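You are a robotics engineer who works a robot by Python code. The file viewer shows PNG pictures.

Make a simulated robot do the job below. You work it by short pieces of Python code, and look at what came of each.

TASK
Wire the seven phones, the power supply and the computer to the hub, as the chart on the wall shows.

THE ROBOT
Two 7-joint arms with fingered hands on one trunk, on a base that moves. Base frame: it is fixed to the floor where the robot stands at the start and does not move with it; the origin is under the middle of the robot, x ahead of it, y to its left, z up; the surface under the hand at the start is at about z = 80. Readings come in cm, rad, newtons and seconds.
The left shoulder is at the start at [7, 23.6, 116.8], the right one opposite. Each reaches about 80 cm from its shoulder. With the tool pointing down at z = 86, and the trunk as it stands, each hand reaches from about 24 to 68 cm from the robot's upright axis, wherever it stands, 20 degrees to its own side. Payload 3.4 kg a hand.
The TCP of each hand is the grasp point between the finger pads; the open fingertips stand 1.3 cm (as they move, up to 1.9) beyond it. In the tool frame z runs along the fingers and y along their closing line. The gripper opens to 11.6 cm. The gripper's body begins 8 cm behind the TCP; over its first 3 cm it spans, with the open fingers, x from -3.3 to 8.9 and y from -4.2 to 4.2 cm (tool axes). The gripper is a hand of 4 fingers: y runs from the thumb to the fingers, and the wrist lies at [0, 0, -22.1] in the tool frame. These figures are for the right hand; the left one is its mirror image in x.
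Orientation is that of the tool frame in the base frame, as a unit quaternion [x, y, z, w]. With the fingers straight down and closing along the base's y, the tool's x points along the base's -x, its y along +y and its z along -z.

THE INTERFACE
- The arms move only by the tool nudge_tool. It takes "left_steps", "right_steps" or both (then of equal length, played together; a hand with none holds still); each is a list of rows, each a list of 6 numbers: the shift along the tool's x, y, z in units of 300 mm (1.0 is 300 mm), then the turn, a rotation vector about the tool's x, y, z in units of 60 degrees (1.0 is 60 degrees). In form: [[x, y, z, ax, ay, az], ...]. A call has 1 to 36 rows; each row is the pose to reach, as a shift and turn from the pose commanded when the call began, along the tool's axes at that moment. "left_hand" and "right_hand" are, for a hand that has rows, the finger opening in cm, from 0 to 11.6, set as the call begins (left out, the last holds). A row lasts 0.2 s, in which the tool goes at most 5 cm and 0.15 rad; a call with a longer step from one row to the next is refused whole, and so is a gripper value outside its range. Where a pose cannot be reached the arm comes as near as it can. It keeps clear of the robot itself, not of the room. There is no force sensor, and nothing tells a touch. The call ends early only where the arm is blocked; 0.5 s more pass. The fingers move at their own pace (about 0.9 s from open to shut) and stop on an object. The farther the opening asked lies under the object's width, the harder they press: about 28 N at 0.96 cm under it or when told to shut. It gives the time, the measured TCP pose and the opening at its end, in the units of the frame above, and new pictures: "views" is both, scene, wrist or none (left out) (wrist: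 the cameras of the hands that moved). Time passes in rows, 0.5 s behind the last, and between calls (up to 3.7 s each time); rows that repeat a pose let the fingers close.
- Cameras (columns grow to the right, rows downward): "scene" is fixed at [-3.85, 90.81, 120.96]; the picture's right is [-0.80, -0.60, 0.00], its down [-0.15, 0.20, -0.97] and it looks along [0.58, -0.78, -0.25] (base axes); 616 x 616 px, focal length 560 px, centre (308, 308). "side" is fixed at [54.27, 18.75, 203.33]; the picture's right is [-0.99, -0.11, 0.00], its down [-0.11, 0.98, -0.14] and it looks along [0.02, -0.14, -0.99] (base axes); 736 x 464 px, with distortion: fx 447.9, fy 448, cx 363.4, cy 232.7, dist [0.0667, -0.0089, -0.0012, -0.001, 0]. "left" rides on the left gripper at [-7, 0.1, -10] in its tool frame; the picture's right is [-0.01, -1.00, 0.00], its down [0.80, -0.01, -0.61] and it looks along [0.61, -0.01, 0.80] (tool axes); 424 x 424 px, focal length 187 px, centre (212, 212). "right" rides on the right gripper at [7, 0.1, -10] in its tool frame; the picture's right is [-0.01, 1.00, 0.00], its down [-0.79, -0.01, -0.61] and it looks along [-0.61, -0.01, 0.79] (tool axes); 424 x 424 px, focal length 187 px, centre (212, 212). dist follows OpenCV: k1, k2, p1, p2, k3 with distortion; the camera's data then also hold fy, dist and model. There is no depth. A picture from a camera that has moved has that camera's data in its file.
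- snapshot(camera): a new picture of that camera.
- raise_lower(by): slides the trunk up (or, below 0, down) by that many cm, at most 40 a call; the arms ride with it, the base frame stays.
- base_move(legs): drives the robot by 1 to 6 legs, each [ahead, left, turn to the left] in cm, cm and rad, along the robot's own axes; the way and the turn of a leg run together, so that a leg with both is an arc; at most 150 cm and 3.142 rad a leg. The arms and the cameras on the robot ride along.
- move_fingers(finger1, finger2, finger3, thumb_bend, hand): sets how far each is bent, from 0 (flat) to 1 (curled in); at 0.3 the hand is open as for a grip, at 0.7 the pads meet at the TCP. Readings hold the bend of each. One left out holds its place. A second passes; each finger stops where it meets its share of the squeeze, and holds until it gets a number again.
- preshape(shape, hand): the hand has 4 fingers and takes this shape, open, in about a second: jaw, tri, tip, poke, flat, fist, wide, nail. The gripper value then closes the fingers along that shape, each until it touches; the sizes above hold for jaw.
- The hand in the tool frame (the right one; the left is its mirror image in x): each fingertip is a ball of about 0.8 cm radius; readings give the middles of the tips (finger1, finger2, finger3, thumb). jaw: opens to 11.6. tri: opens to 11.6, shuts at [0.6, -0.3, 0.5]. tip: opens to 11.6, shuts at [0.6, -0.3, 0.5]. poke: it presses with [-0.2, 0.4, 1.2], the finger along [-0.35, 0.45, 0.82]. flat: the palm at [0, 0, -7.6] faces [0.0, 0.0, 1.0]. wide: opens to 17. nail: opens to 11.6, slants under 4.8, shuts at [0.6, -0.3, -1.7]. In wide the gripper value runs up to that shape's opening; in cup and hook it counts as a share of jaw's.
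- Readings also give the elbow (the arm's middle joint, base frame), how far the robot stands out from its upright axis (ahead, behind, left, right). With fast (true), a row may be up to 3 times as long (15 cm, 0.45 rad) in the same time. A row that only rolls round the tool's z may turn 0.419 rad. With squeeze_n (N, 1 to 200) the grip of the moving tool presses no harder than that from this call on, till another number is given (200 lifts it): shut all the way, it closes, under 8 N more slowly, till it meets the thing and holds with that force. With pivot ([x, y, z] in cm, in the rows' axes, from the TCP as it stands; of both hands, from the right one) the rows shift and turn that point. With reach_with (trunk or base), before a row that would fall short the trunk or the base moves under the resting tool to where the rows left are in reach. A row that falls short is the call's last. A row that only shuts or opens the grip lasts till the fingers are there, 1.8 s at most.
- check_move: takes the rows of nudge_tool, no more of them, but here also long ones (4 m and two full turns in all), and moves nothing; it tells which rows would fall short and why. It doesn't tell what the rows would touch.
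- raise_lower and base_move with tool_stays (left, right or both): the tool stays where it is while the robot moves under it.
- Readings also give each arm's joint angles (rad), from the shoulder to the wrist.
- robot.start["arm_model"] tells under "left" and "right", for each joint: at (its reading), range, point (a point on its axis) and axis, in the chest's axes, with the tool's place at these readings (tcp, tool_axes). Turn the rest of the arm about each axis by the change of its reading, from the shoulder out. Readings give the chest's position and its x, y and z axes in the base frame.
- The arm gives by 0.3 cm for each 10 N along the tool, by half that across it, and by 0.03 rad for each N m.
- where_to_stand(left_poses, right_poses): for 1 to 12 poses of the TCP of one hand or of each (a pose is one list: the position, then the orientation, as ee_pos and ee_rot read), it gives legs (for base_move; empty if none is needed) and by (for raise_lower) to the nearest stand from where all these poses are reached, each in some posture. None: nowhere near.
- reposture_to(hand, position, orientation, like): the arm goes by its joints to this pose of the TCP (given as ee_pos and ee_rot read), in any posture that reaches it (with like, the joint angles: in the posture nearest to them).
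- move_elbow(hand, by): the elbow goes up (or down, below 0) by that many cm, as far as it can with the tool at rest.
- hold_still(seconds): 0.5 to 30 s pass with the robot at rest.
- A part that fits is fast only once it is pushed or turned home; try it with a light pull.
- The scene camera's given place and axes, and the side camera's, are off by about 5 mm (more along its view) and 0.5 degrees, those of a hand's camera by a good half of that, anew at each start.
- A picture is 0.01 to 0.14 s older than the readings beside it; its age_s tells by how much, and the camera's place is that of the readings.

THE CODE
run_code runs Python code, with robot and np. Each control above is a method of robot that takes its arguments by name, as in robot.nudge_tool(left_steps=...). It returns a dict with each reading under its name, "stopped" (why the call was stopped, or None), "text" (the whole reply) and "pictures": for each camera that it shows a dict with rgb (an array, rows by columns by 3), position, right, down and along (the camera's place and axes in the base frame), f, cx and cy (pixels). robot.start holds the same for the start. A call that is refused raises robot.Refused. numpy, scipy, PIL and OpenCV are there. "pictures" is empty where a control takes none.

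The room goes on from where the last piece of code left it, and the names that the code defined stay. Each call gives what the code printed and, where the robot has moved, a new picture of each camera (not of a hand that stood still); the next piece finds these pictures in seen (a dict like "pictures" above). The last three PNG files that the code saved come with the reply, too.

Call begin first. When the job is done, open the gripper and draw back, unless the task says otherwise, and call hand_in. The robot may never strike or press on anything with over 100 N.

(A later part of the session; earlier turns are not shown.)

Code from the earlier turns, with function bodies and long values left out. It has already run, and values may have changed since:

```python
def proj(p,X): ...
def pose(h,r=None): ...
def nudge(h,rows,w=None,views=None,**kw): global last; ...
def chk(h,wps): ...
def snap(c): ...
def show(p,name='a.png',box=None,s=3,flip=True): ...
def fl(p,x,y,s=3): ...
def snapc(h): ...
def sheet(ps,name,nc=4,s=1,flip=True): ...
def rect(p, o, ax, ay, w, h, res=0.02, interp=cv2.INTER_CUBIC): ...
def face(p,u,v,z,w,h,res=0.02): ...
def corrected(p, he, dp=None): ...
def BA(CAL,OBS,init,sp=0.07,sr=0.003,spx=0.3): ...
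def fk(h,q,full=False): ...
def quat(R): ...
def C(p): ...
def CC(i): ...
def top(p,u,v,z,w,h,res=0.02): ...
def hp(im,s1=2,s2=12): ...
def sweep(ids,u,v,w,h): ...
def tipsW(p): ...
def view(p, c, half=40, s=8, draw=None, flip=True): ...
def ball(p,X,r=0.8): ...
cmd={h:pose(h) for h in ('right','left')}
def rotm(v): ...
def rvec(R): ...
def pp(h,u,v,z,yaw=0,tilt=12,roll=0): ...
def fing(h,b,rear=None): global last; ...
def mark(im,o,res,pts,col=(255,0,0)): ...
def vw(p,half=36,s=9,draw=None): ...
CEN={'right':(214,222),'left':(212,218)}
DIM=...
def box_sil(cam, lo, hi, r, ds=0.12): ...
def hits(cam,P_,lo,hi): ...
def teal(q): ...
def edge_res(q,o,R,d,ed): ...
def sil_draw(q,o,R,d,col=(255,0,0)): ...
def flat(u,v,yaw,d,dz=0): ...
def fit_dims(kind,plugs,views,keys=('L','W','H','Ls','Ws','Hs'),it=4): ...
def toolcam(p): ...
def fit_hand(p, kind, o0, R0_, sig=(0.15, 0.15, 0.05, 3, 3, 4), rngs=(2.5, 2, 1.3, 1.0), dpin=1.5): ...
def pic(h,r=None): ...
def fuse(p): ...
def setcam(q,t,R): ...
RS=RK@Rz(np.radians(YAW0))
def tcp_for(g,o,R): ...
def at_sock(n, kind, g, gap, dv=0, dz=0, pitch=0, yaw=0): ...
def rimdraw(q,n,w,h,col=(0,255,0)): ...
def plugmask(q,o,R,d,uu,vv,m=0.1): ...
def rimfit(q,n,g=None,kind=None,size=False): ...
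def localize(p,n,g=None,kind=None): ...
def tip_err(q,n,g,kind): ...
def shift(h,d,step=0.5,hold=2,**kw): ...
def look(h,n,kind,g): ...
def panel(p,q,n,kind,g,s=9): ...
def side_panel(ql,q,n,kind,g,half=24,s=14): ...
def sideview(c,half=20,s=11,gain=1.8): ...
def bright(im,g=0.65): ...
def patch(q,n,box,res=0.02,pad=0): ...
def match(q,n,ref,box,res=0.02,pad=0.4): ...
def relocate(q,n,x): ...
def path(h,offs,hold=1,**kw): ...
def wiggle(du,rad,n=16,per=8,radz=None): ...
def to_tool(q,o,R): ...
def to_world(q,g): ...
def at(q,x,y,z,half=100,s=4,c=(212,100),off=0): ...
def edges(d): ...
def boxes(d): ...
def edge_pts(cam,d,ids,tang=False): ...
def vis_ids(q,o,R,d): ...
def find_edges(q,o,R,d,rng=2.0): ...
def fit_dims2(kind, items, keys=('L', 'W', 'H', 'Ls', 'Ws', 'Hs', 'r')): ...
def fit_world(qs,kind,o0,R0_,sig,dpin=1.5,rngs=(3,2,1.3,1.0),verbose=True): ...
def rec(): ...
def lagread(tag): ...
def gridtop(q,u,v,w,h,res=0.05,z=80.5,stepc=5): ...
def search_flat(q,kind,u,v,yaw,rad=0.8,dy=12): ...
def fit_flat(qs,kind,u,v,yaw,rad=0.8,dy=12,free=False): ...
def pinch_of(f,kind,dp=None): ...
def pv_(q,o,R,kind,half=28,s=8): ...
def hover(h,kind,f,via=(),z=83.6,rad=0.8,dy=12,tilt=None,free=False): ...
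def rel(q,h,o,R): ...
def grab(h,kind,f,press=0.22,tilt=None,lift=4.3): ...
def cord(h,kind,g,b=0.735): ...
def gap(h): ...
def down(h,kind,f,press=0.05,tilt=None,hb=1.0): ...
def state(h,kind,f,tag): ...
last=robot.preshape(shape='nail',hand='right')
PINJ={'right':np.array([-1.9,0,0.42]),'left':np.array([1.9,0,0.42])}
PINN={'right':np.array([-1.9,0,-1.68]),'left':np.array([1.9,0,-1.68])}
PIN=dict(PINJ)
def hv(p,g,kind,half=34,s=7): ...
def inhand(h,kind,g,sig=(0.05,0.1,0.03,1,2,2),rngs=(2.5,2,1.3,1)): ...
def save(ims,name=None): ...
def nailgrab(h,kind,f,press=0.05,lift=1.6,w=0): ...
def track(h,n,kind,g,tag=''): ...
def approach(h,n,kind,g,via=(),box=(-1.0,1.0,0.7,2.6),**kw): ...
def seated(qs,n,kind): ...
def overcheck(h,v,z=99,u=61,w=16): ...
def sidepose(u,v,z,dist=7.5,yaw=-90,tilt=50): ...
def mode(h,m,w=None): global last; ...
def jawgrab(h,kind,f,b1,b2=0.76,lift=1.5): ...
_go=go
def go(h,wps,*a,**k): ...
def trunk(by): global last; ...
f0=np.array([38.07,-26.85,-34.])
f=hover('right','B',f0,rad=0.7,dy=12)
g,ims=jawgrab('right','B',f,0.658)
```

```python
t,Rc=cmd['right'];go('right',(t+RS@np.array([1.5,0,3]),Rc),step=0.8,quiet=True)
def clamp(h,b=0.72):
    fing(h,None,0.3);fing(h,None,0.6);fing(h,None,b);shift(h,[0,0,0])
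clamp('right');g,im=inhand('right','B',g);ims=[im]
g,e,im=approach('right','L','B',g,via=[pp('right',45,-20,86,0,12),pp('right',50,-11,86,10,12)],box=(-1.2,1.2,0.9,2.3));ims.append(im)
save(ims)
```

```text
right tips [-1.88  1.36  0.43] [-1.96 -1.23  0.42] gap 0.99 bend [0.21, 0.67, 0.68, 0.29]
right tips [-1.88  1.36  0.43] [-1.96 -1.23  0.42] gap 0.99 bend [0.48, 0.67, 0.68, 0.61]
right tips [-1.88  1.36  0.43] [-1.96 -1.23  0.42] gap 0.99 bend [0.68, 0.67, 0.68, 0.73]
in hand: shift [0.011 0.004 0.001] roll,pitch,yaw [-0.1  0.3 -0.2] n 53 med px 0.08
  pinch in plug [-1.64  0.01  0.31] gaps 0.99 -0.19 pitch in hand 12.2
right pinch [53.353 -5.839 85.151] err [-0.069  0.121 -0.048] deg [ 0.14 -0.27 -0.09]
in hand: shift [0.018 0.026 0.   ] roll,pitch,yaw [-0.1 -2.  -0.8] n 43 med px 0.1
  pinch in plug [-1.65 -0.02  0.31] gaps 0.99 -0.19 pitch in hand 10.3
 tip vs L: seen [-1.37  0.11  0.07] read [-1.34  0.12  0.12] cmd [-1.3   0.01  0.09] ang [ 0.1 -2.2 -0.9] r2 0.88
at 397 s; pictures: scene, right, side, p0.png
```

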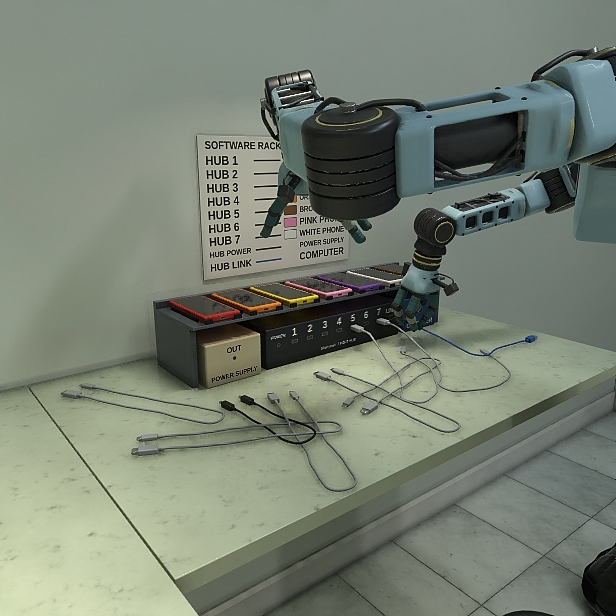

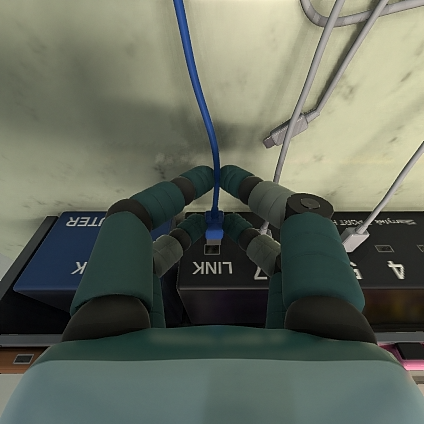

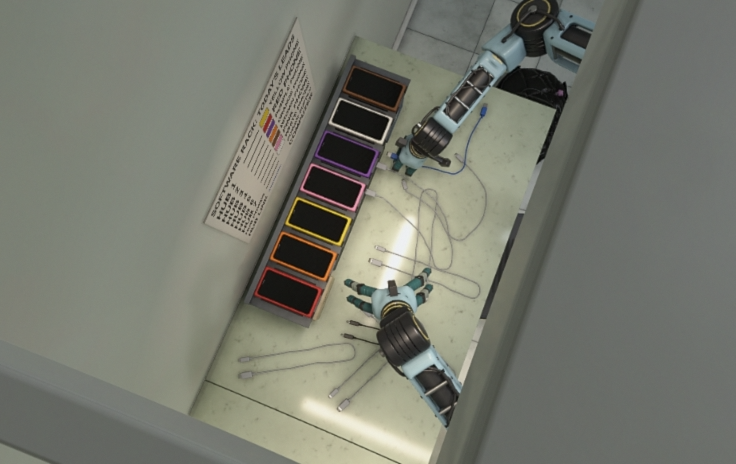

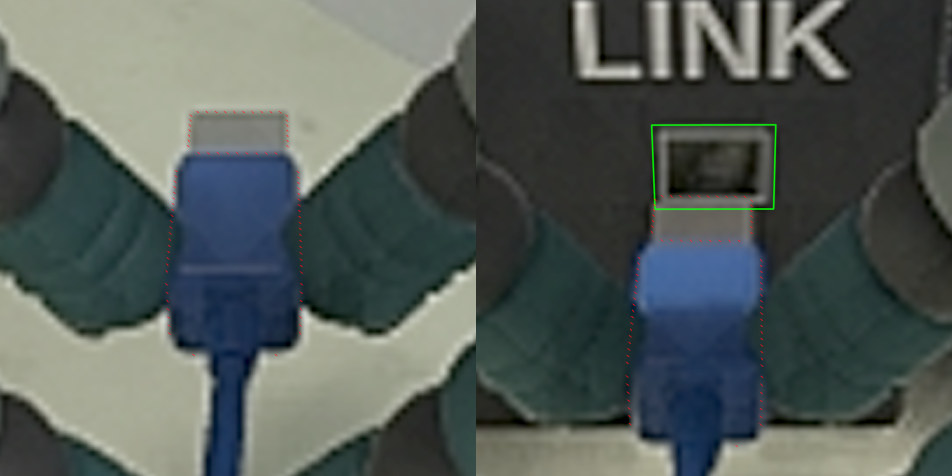

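```python
def hv2(p,g,kind,half=26,s=7):
    c=proj(toolcam(p),g[0]-g[1][:,0]*0.6)[0].round();return bright(view(p,c,half,s,sil_draw(toolcam(p),*g,DIM[kind])),.65)
def lineup(h,n,kind,g,e,dz=0.0):
    shift(h,[-0.6-e[0],-e[1],dz-e[2]]);p,q,e=track(h,n,kind,g,'gap')
    shift(h,[-0.2-e[0],-e[1]*0.8,(dz-e[2])*0.8]);p,q,e=track(h,n,kind,g,'gap');return e,hv2(p,g,kind)
def push(h,n,kind,g,steps,e=None,maxlag=0.62):
    ims=[]
    for k,du in enumerate(steps):
        shift(h,[du,-0.7*e[1] if (k==0 and e is not None) else 0,0],step=0.25,hold=1);p,q,e=track(h,n,kind,g,'push');ims.append(hv2(p,g,kind))
        if tip_err({'tcp':cmd[h]},n,g,kind)[0][0]-e[0]>maxlag:break
    return ims
e,im=lineup('right','L','B',g,e,dz=0.04)
save([im]+push('right','L','B',g,(0.45,0.3,0.3,0.3),e))
```

```text
gap tip seen [-0.59 -0.01  0.09] cmd [-0.53 -0.09  0.06] lag [ 0.05 -0.08 -0.03] m 0.98
gap tip seen [-0.22  0.04  0.05] cmd [-0.15 -0.09  0.02] lag [ 0.07 -0.12 -0.03] m 0.97
push tip seen [ 0.27  0.   -0.04] cmd [ 0.3  -0.11  0.02] lag [ 0.03 -0.11  0.06] m 0.97
push tip seen [ 0.56 -0.04 -0.02] cmd [ 0.6  -0.11  0.02] lag [ 0.05 -0.08  0.03] m 0.96
push tip seen [ 0.76 -0.02  0.01] cmd [ 0.9  -0.11  0.02] lag [ 0.14 -0.09  0.01] m 0.98
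push tip seen [ 0.83 -0.02  0.06] cmd [ 1.2  -0.11  0.02] lag [ 0.37 -0.09 -0.04] m 0.98
at 402 s; pictures: scene, right, side, p1.png
```

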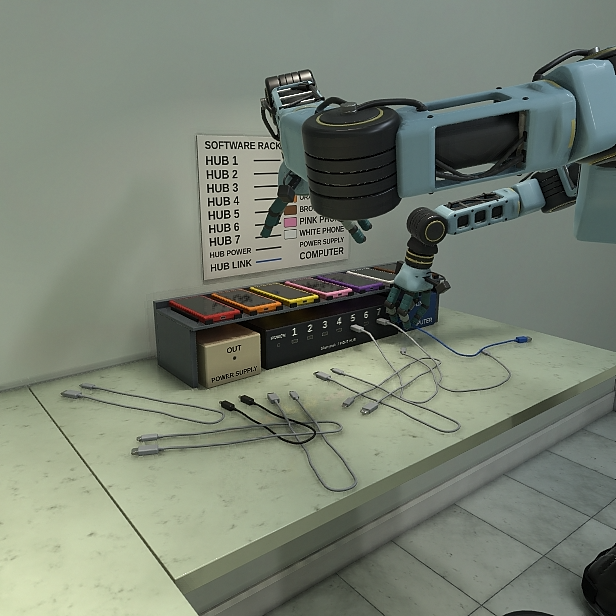

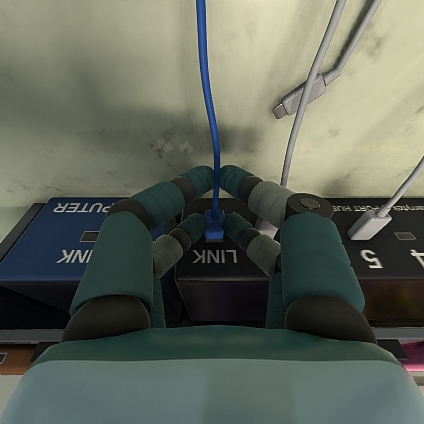

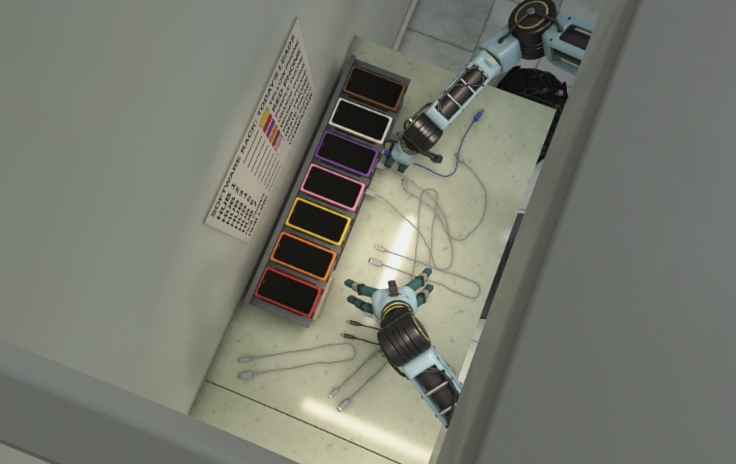

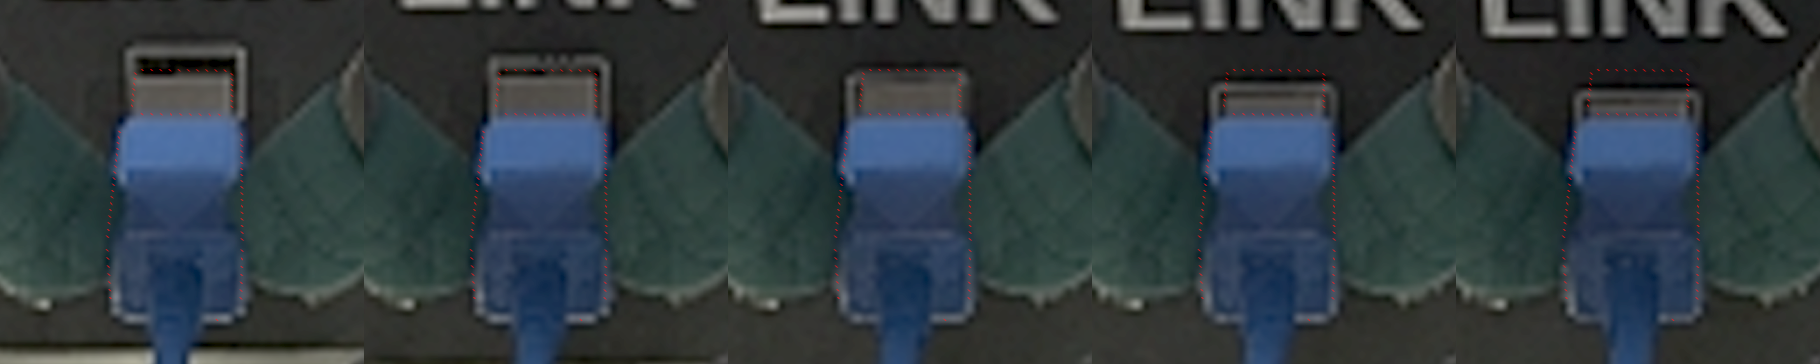

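```python
save(push('right','L','B',g,(0.2,0.15,0.12)))
```

```text
push tip seen [ 0.98 -0.03  0.04] cmd [ 1.4  -0.11  0.02] lag [ 0.42 -0.08 -0.02] m 0.97
push tip seen [1.08 0.03 0.07] cmd [ 1.55 -0.11  0.02] lag [ 0.47 -0.14 -0.05] m 0.96
push tip seen [ 1.37 -0.01 -0.01] cmd [ 1.67 -0.11  0.02] lag [ 0.3  -0.1   0.03] m 0.95
at 404 s; pictures: scene, right, side, p2.png
```

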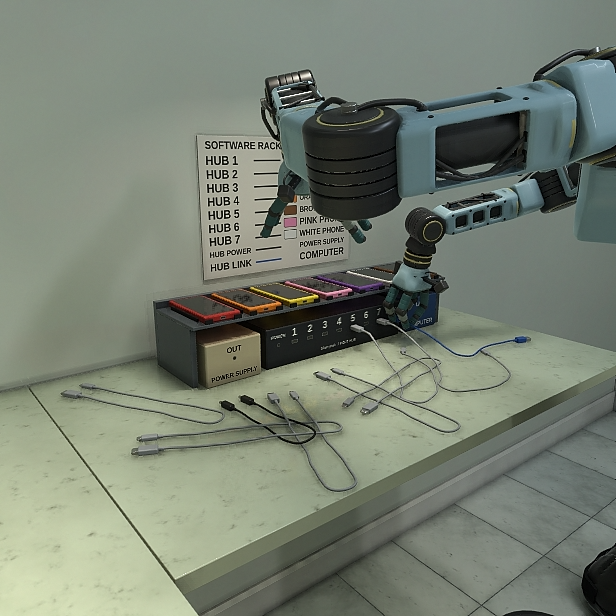

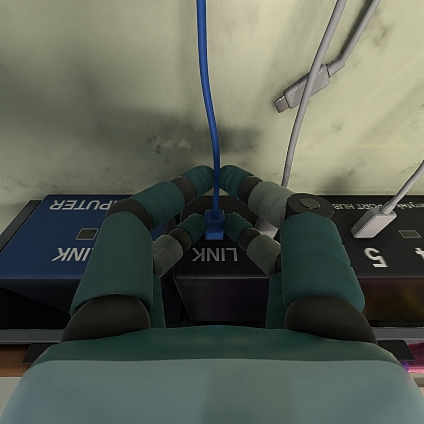

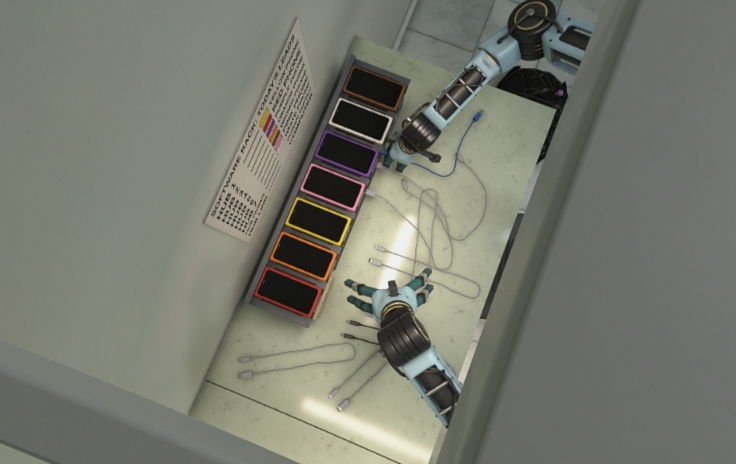

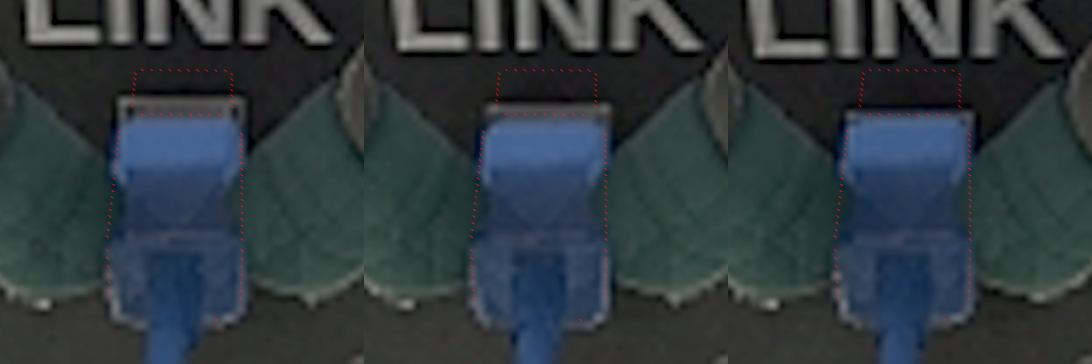

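```python
def finish(h,n,kind,g,nail,w=2.2,extra=0.12):
    shift(h,[extra,0,0],step=0.25,hold=1);p,q,e=track(h,n,kind,g,'home?');ims=[hv2(p,g,kind)]
    lag=tip_err({'tcp':cmd[h]},n,g,kind)[0][0]-e[0]
    shift(h,[-lag-0.22,0,0],step=0.3,hold=1);p,q,e=track(h,n,kind,g,'pull ');ims.append(hv2(p,g,kind))
    shift(h,[0.15,0,0],step=0.3,hold=0)
    if nail: shift(h,[0,0,0],w=w,hold=6)
    else: fing(h,0.625,0.6);shift(h,[0,0,0])
    p,qa,e=track(h,n,kind,g,'open ')
    path(h,[(-0.2,0,0.8),(-0.5,0,1.7),(-0.8,0,2.6)]);p,qb,e=track(h,n,kind,g,'up   ')
    return ims+seated([qa,qb],n,kind)
save(finish('right','L','B',g,False))
go('right',[pp('right',52,-8,92,0,8),pp('right',42,-22,93,-60,0)],astep=0.14);fing('right',0.63,0.0);fing('right',0.63,0.0)
shift('right',[0,0,0]);q=fuse(pic('right'));save([gridtop(q,39,-19,28,22,0.04,80.9,2)])
```

```text
home? tip seen [ 1.41 -0.01 -0.01] cmd [ 1.79 -0.11  0.02] lag [ 0.38 -0.1   0.03] m 0.98
pull  tip seen [ 1.45  0.   -0.03] cmd [ 1.19 -0.11  0.02] lag [-0.26 -0.11  0.05] m 0.98
right tips [-1.82  2.03  0.36] [-1.97 -1.97  0.43] gap 2.4 bend [0.6, 0.62, 0.62, 0.6]
open  tip seen [ 1.46 -0.05 -0.11] cmd [ 1.34 -0.11  0.02] lag [-0.12 -0.07  0.12] m 0.98
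up    tip seen [ 0.44 -0.06  2.63] cmd [ 0.54 -0.11  2.62] lag [ 0.1  -0.05 -0.01] m 0.96
fit: shift [-0.143  0.008  0.136] roll,pitch,yaw [ 0.2 -2.2  0.6] n [61, 72] med px 0.2
body front from face [-0.14  0.01  0.14]
right pinch [ 41.983 -21.95   92.949] err [-0.018  0.051 -0.06 ] deg [-0.13 -0.32 -0.02]
right tips [-1.84  1.82  0.47] [-1.82 -1.85  0.5 ] gap 2.07 bend [0.24, 0.63, 0.63, 0.11]
right tips [-1.84  1.82  0.47] [-1.82 -1.85  0.5 ] gap 2.07 bend [0.04, 0.63, 0.63, 0.13]
at 415 s; pictures: scene, right, side, p3.png, p4.png
```

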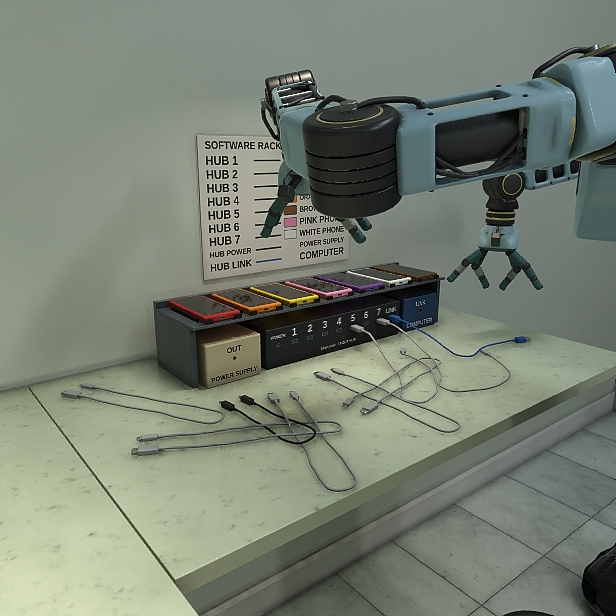

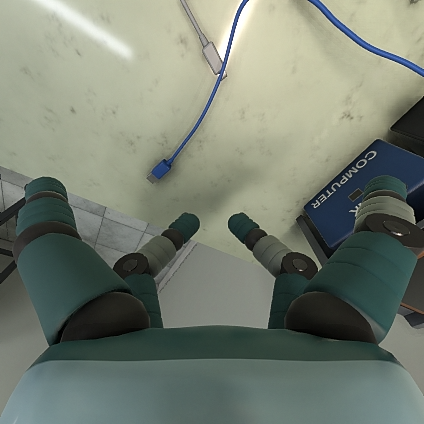

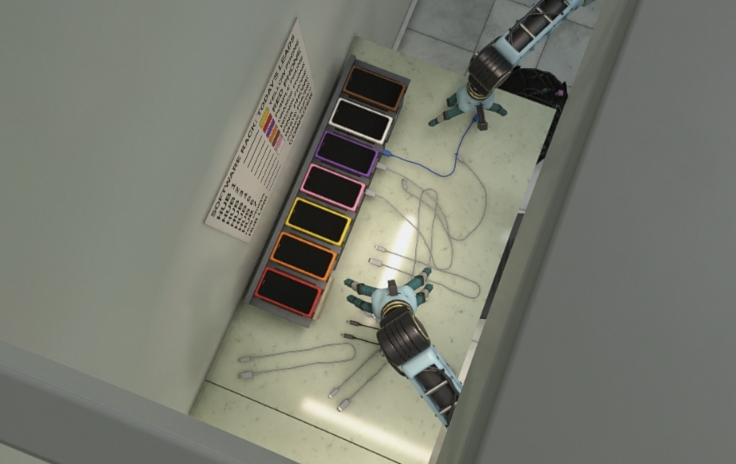

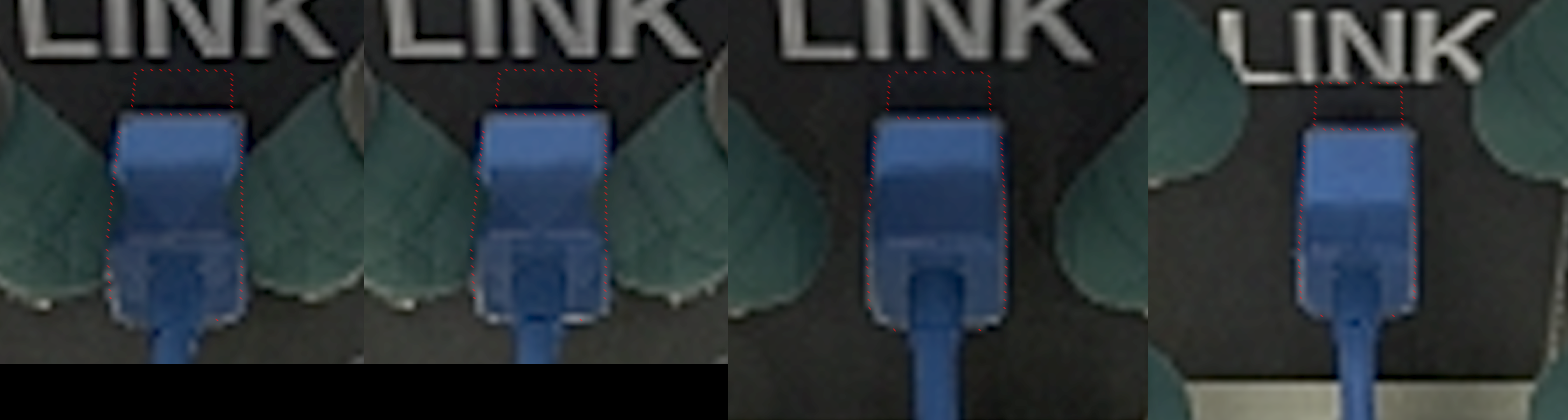

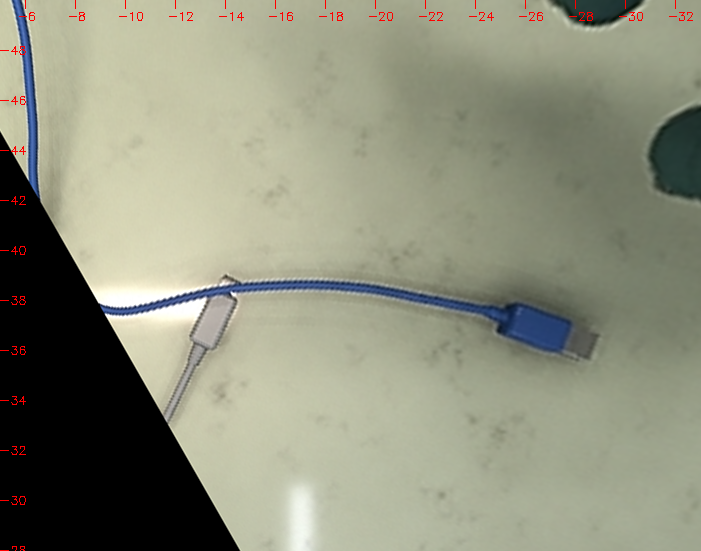

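```python
f0=np.array([36.6,-27.7,-105.])
t=chk('right',[pp('right',*pinch_of(f0,'B'),87,f0[2],12),pp('right',*pinch_of(f0,'B'),81,f0[2],12)]);print(t)
if t.startswith('every'): f=hover('right','B',f0,rad=0.7,dy=12);print(last['right_joint angles'])
```

```text
every row is in reach
right fingertips at the last pose, as now bent (base frame): [[38.5, -36.3, 81.8], [30.1, -36.0, 81.1], [27.0, -34.2, 81.1], [22.9, -27.0, 81.9]]
right pinch [ 36.894 -26.181  83.712] err [-0.126 -0.025  0.104] deg [-0.19  0.18  0.16]
plug [  36.48  -27.58 -110.2 ] moved [-0.12  0.12 -5.2 ]
[0.717, 1.326, -1.405, 2.142, 0.983, -1.353, 1.463]
at 418 s; pictures: scene, right, side, p5.png
```

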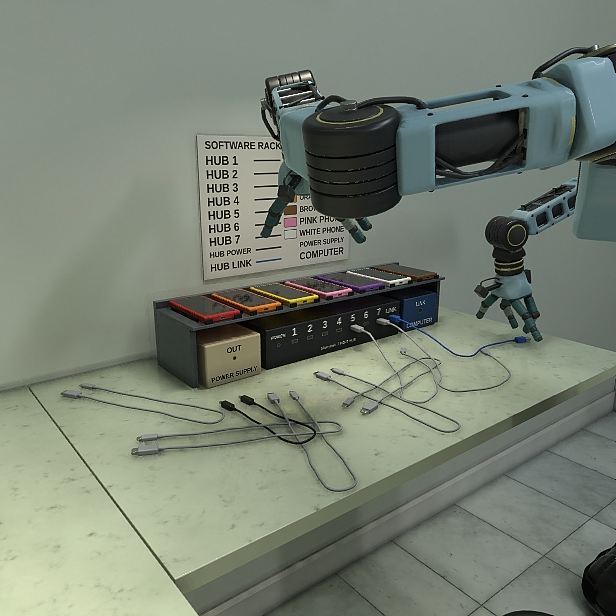

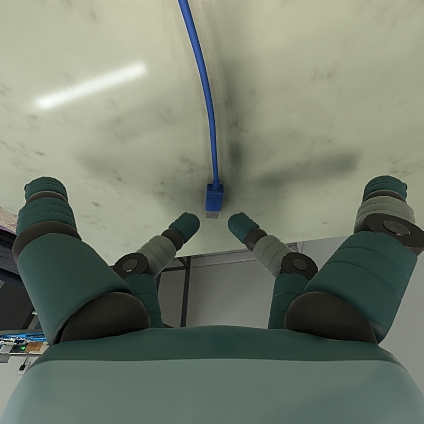

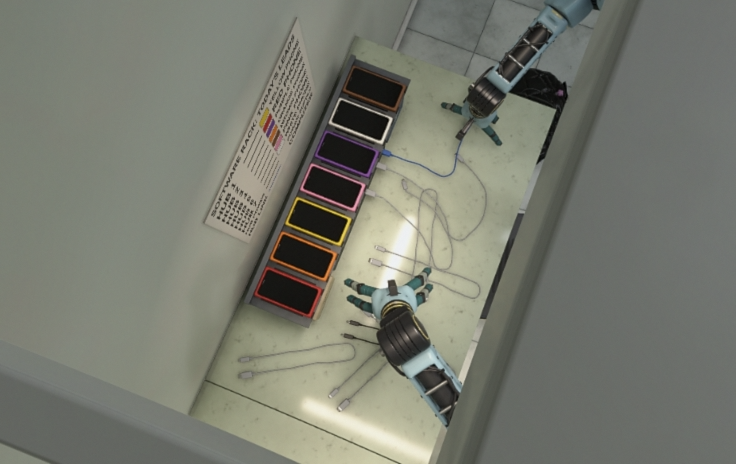

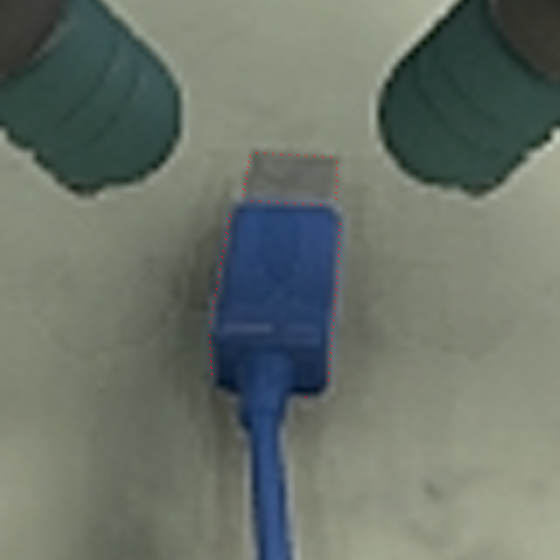

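```python
g,ims=jawgrab('right','B',f,0.658)
assert 0.8<gap('right')<1.3
t,Rc=cmd['right'];go('right',(t+RS@np.array([1.0,1.0,3]),Rc),step=0.8,quiet=True)
clamp('right');g,im=inhand('right','B',g);ims=ims[2:]+[im]
go('right',[pp('right',44,-22,86,-60,12),pp('right',49,-17,86,-10,12)],step=1.2,astep=0.1)
g,im=inhand('right','B',g);ims.append(im)
g,e,im=approach('right','CL','B',g,box=(-1.2,1.2,0.9,2.3));ims.append(im)
save(ims)
```

```text
pinch in plug frame [-1.77 -0.03  1.24] yaw -109.9
down [-1.48 -0.06  0.38] read-cmd z -0.02
right tips [-1.92  1.34  0.43] [-1.94 -1.82  0.42] gap 1.56 bend [0.01, 0.67, 0.63, 0.13]
right tips [-1.9   0.98  0.37] [-1.96 -1.44  0.42] gap 0.82 bend [0.01, 0.69, 0.65, 0.13]
in hand: shift [ 0.036 -0.273  0.011] roll,pitch,yaw [ 3.8 -0.7  3.1] n 48 med px 0.08
  pinch in plug [-1.51  0.05  0.46] gaps 0.89 16.51 pitch in hand 11.3
right tips [-1.89  1.05  0.25] [-1.96 -1.44  0.42] gap 0.89 bend [0.29, 0.69, 0.65, 0.31]
right tips [-1.89  1.05  0.25] [-1.96 -1.44  0.42] gap 0.89 bend [0.5, 0.69, 0.65, 0.59]
right tips [-1.89  1.05  0.25] [-1.96 -1.44  0.42] gap 0.89 bend [0.7, 0.69, 0.65, 0.71]
in hand: shift [ 0.006 -0.003 -0.004] roll,pitch,yaw [ 0.6  0.4 -1.2] n 47 med px 0.11
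  pinch in plug [-1.52  0.06  0.46] gaps 0.89 -0.01 pitch in hand 11.9
right pinch [ 49.081 -17.036  86.078] err [ 0.082 -0.029  0.064] deg [-0.17 -0.37 -0.22]
in hand: shift [ 0.025 -0.004  0.016] roll,pitch,yaw [-0.8 -0.3 -1.1] n 47 med px 0.09
  pinch in plug [-1.54  0.06  0.45] gaps 0.89 -0.01 pitch in hand 11.7
right pinch [ 53.545 -15.891  85.181] err [ 0.054 -0.058 -0.06 ] deg [ 0.21 -0.14 -0.31]
in hand: shift [-0.017  0.05   0.   ] roll,pitch,yaw [ 0.3 -0.9 -1.5] n 48 med px 0.1
  pinch in plug [-1.52  0.01  0.45] gaps 0.89 -0.01 pitch in hand 10.9
 tip vs CL: seen [-1.24 -0.07  0.01] read [-1.21 -0.07  0.06] cmd [-1.31 -0.05  0.03] ang [ 0.5 -1.  -1.8] r2 0.91
at 437 s; pictures: scene, right, side, p6.png
```

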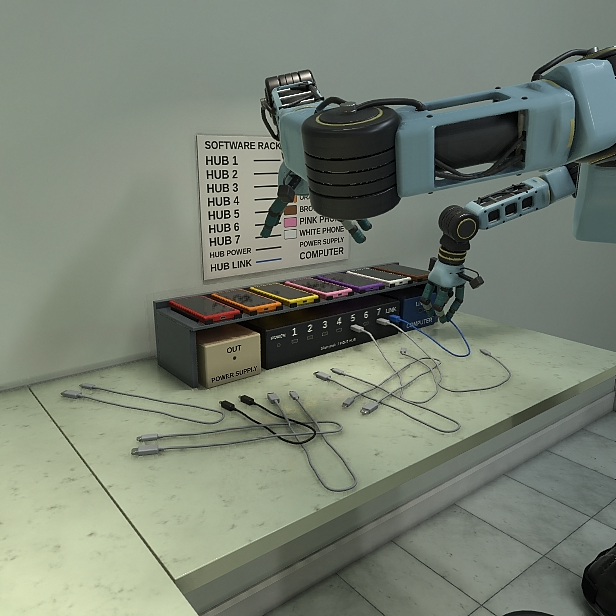

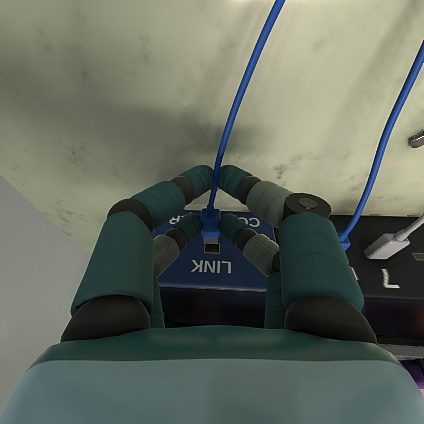

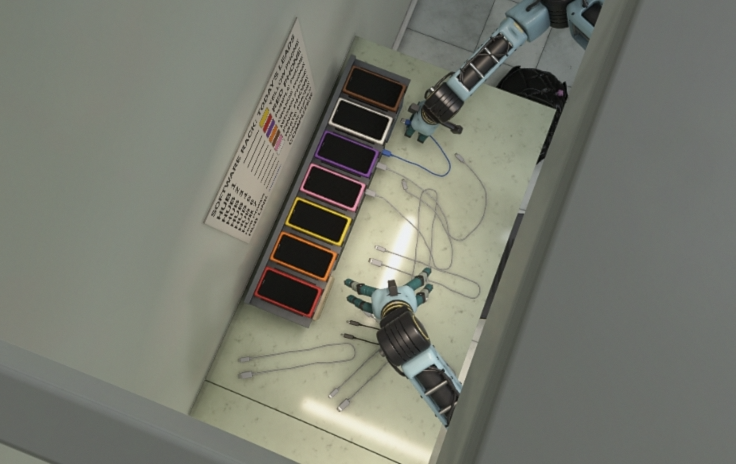

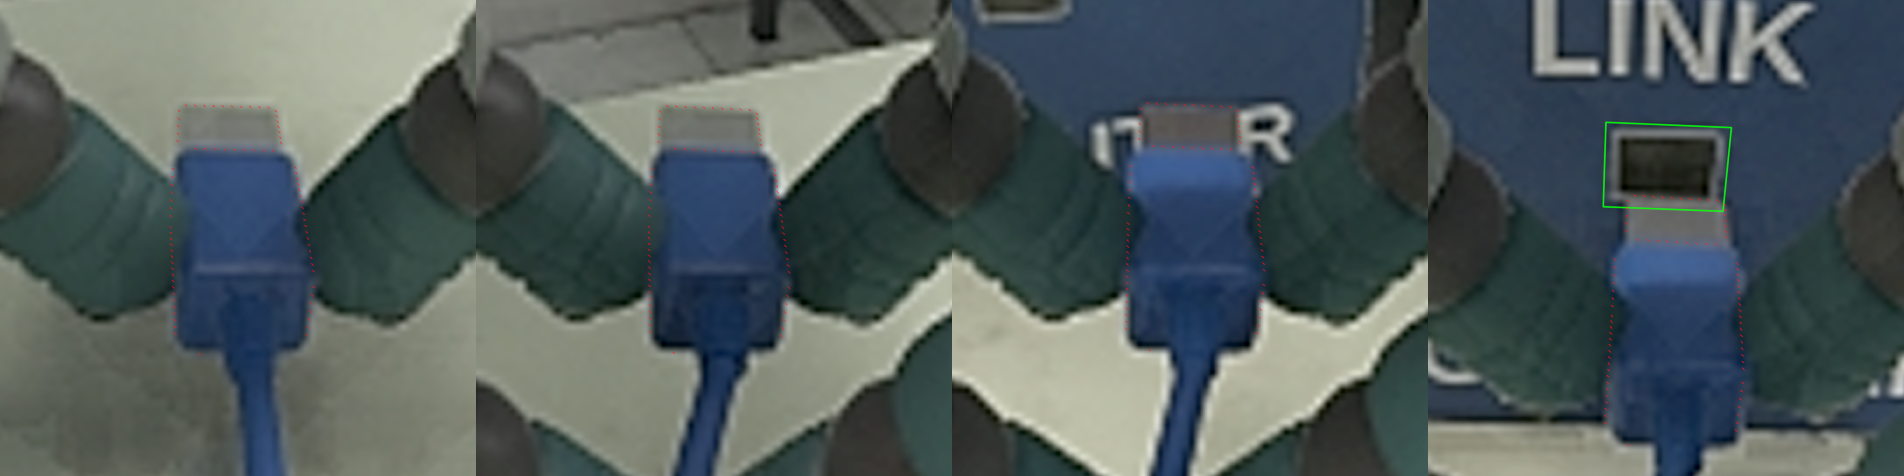

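```python
go('right',at_sock('CL','B',g,1.0,yaw=-0.7,pitch=-0.5),step=0.5,quiet=True);p,q,e=track('right','CL','B',g)
e,im=lineup('right','CL','B',g,e,dz=0.04)
save([im]+push('right','CL','B',g,(0.6,0.4,0.45,0.25),e))
```

```text
tip seen [-0.97 -0.01  0.05] cmd [-0.98 -0.    0.04] lag [-0.01  0.   -0.01] m 0.96
gap tip seen [-0.55  0.03 -0.  ] cmd [-0.61  0.    0.03] lag [-0.06 -0.02  0.03] m 0.96
gap tip seen [-0.18  0.09  0.  ] cmd [-0.26 -0.02  0.06] lag [-0.08 -0.11  0.06] m 0.96
push tip seen [ 0.29 -0.02 -0.02] cmd [ 0.34 -0.08  0.06] lag [ 0.05 -0.06  0.08] m 0.97
push tip seen [ 0.56 -0.   -0.01] cmd [ 0.74 -0.08  0.06] lag [ 0.18 -0.08  0.07] m 0.96
push tip seen [0.86 0.05 0.03] cmd [ 1.19 -0.08  0.06] lag [ 0.33 -0.14  0.03] m 0.95
push tip seen [ 1.    0.02 -0.03] cmd [ 1.44 -0.08  0.06] lag [ 0.44 -0.11  0.09] m 0.96
at 448 s; pictures: scene, right, side, p0.png
```

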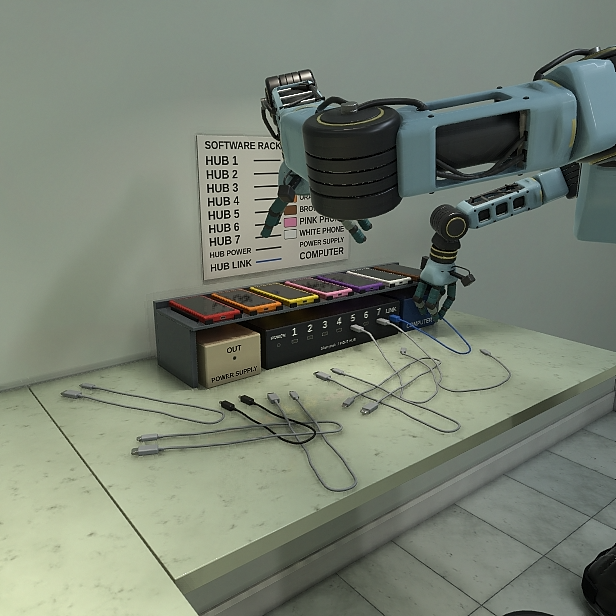

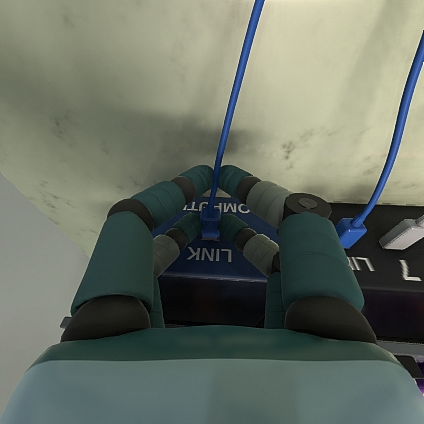

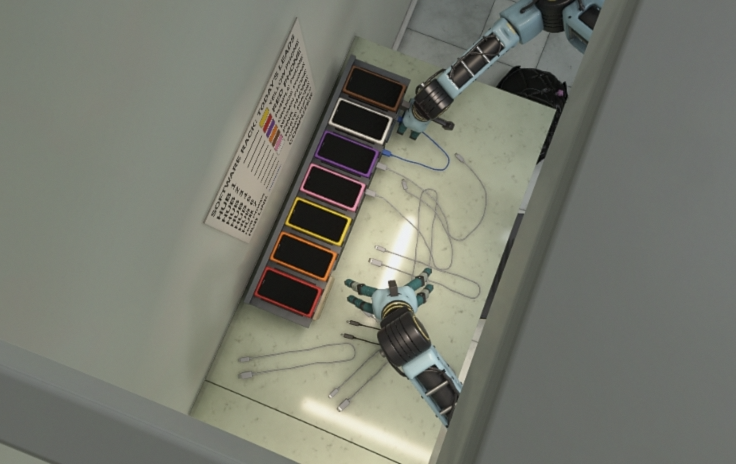

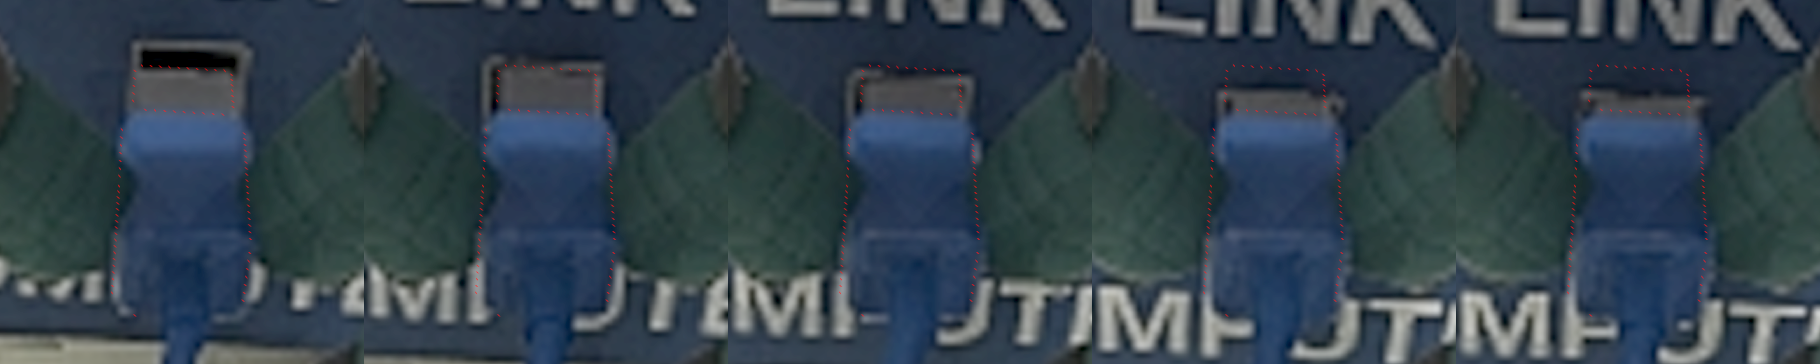

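```python
save(push('right','CL','B',g,(0.15,0.12)))
```

```text
push tip seen [ 1.09  0.02 -0.05] cmd [ 1.59 -0.08  0.06] lag [ 0.5  -0.11  0.11] m 0.96
push tip seen [ 1.25  0.01 -0.07] cmd [ 1.71 -0.08  0.06] lag [ 0.46 -0.1   0.14] m 0.96
at 449 s; pictures: scene, right, side, p1.png
```

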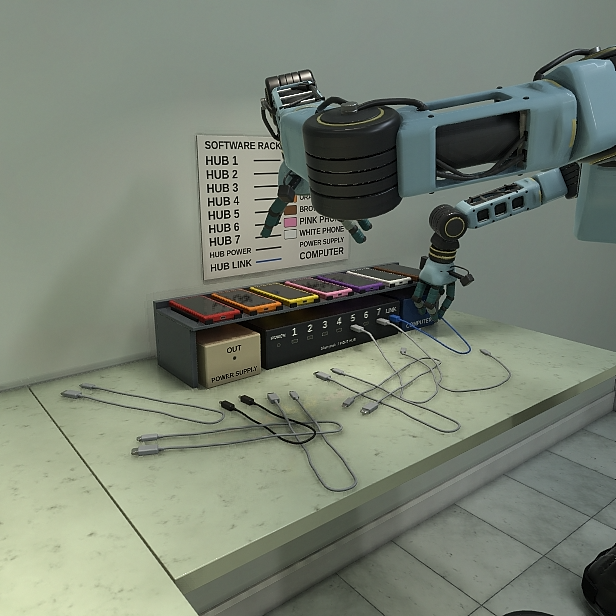

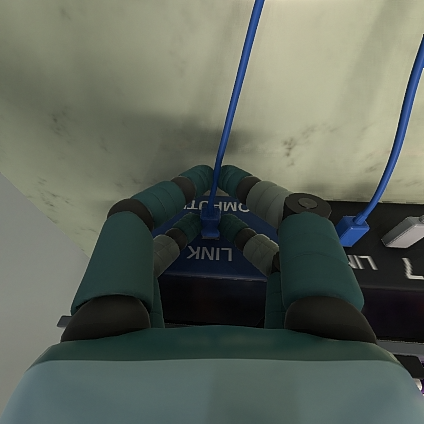

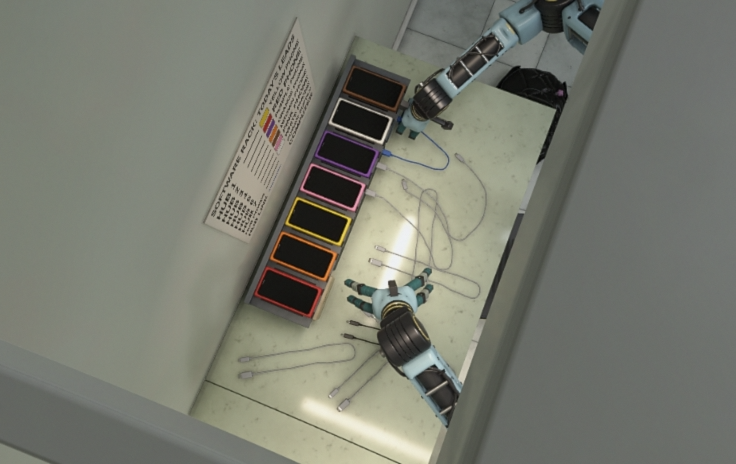

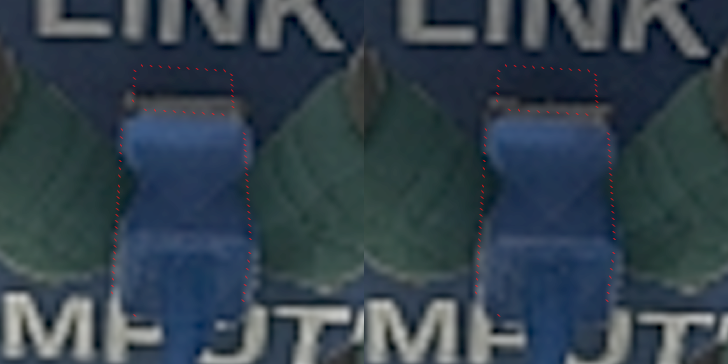

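```python
save(push('right','CL','B',g,(0.12,0.12)))
import inspect
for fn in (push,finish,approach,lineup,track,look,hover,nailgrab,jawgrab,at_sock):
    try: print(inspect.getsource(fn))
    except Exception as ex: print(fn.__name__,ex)
```

```text
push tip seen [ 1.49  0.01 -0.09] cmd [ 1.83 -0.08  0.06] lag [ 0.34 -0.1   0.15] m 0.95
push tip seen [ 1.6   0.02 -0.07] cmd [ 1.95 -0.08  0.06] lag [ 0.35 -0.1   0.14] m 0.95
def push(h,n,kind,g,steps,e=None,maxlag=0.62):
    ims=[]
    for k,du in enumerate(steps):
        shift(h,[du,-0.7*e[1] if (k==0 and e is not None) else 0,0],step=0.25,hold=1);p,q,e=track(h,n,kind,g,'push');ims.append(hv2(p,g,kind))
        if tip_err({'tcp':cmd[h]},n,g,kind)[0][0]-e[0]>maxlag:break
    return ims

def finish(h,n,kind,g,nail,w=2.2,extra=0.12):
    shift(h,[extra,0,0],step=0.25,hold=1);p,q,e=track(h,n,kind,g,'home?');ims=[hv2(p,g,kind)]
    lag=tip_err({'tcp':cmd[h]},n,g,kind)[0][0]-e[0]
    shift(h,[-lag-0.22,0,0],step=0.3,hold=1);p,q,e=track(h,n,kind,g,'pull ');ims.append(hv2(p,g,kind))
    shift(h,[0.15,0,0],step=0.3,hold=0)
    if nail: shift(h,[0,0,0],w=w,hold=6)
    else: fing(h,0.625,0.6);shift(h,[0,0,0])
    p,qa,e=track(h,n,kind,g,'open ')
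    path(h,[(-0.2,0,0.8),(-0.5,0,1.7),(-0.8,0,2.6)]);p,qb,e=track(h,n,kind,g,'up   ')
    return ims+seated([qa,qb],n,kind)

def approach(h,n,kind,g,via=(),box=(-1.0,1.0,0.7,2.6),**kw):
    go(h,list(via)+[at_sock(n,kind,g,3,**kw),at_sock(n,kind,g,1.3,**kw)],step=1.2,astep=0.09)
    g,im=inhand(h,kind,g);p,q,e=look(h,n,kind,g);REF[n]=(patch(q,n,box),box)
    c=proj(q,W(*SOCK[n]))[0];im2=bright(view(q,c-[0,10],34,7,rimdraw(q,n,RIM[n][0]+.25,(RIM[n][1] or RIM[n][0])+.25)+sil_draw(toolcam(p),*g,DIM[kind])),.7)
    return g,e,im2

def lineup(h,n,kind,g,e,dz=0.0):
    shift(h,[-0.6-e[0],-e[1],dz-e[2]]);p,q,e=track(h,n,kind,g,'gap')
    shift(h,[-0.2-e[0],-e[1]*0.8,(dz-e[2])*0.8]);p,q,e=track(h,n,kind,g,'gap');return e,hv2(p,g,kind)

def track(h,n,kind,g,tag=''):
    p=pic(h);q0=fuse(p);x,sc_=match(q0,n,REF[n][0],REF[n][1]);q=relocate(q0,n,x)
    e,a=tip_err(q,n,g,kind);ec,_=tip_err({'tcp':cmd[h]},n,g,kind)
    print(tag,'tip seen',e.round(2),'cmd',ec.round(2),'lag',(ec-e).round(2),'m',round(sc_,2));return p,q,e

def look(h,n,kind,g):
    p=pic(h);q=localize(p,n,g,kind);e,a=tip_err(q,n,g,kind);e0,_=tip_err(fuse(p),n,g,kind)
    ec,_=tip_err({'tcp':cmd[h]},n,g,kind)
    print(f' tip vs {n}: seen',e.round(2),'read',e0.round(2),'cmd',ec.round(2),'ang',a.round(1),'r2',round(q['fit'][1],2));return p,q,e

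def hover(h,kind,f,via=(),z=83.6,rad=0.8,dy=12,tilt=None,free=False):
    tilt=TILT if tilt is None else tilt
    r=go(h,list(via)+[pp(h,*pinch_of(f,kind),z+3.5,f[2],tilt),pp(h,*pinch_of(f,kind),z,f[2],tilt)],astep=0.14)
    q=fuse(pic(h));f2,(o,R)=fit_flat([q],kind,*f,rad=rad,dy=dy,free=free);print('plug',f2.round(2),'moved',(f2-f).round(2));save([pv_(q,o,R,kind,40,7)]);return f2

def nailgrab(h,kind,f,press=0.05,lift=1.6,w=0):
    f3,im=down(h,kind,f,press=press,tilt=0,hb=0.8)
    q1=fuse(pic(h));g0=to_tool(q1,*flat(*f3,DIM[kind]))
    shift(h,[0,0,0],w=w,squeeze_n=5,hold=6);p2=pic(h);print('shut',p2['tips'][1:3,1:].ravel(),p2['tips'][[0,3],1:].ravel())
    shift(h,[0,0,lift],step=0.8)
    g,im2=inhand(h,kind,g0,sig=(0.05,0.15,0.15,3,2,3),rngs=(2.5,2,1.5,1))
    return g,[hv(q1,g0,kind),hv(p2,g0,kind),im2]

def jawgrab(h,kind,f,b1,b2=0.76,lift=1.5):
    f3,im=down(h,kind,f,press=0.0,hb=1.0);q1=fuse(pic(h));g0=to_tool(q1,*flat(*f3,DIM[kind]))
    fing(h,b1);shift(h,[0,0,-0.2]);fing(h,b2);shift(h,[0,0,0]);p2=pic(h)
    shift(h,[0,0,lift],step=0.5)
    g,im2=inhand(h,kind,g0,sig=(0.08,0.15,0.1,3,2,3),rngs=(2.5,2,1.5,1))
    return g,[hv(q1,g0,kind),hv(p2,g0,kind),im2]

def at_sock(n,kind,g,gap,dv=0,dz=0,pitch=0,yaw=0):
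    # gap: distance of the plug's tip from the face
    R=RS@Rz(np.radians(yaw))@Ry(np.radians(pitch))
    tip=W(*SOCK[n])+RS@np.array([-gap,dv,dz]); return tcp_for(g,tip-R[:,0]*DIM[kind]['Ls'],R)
at 450 s; pictures: scene, right, side, p2.png
```

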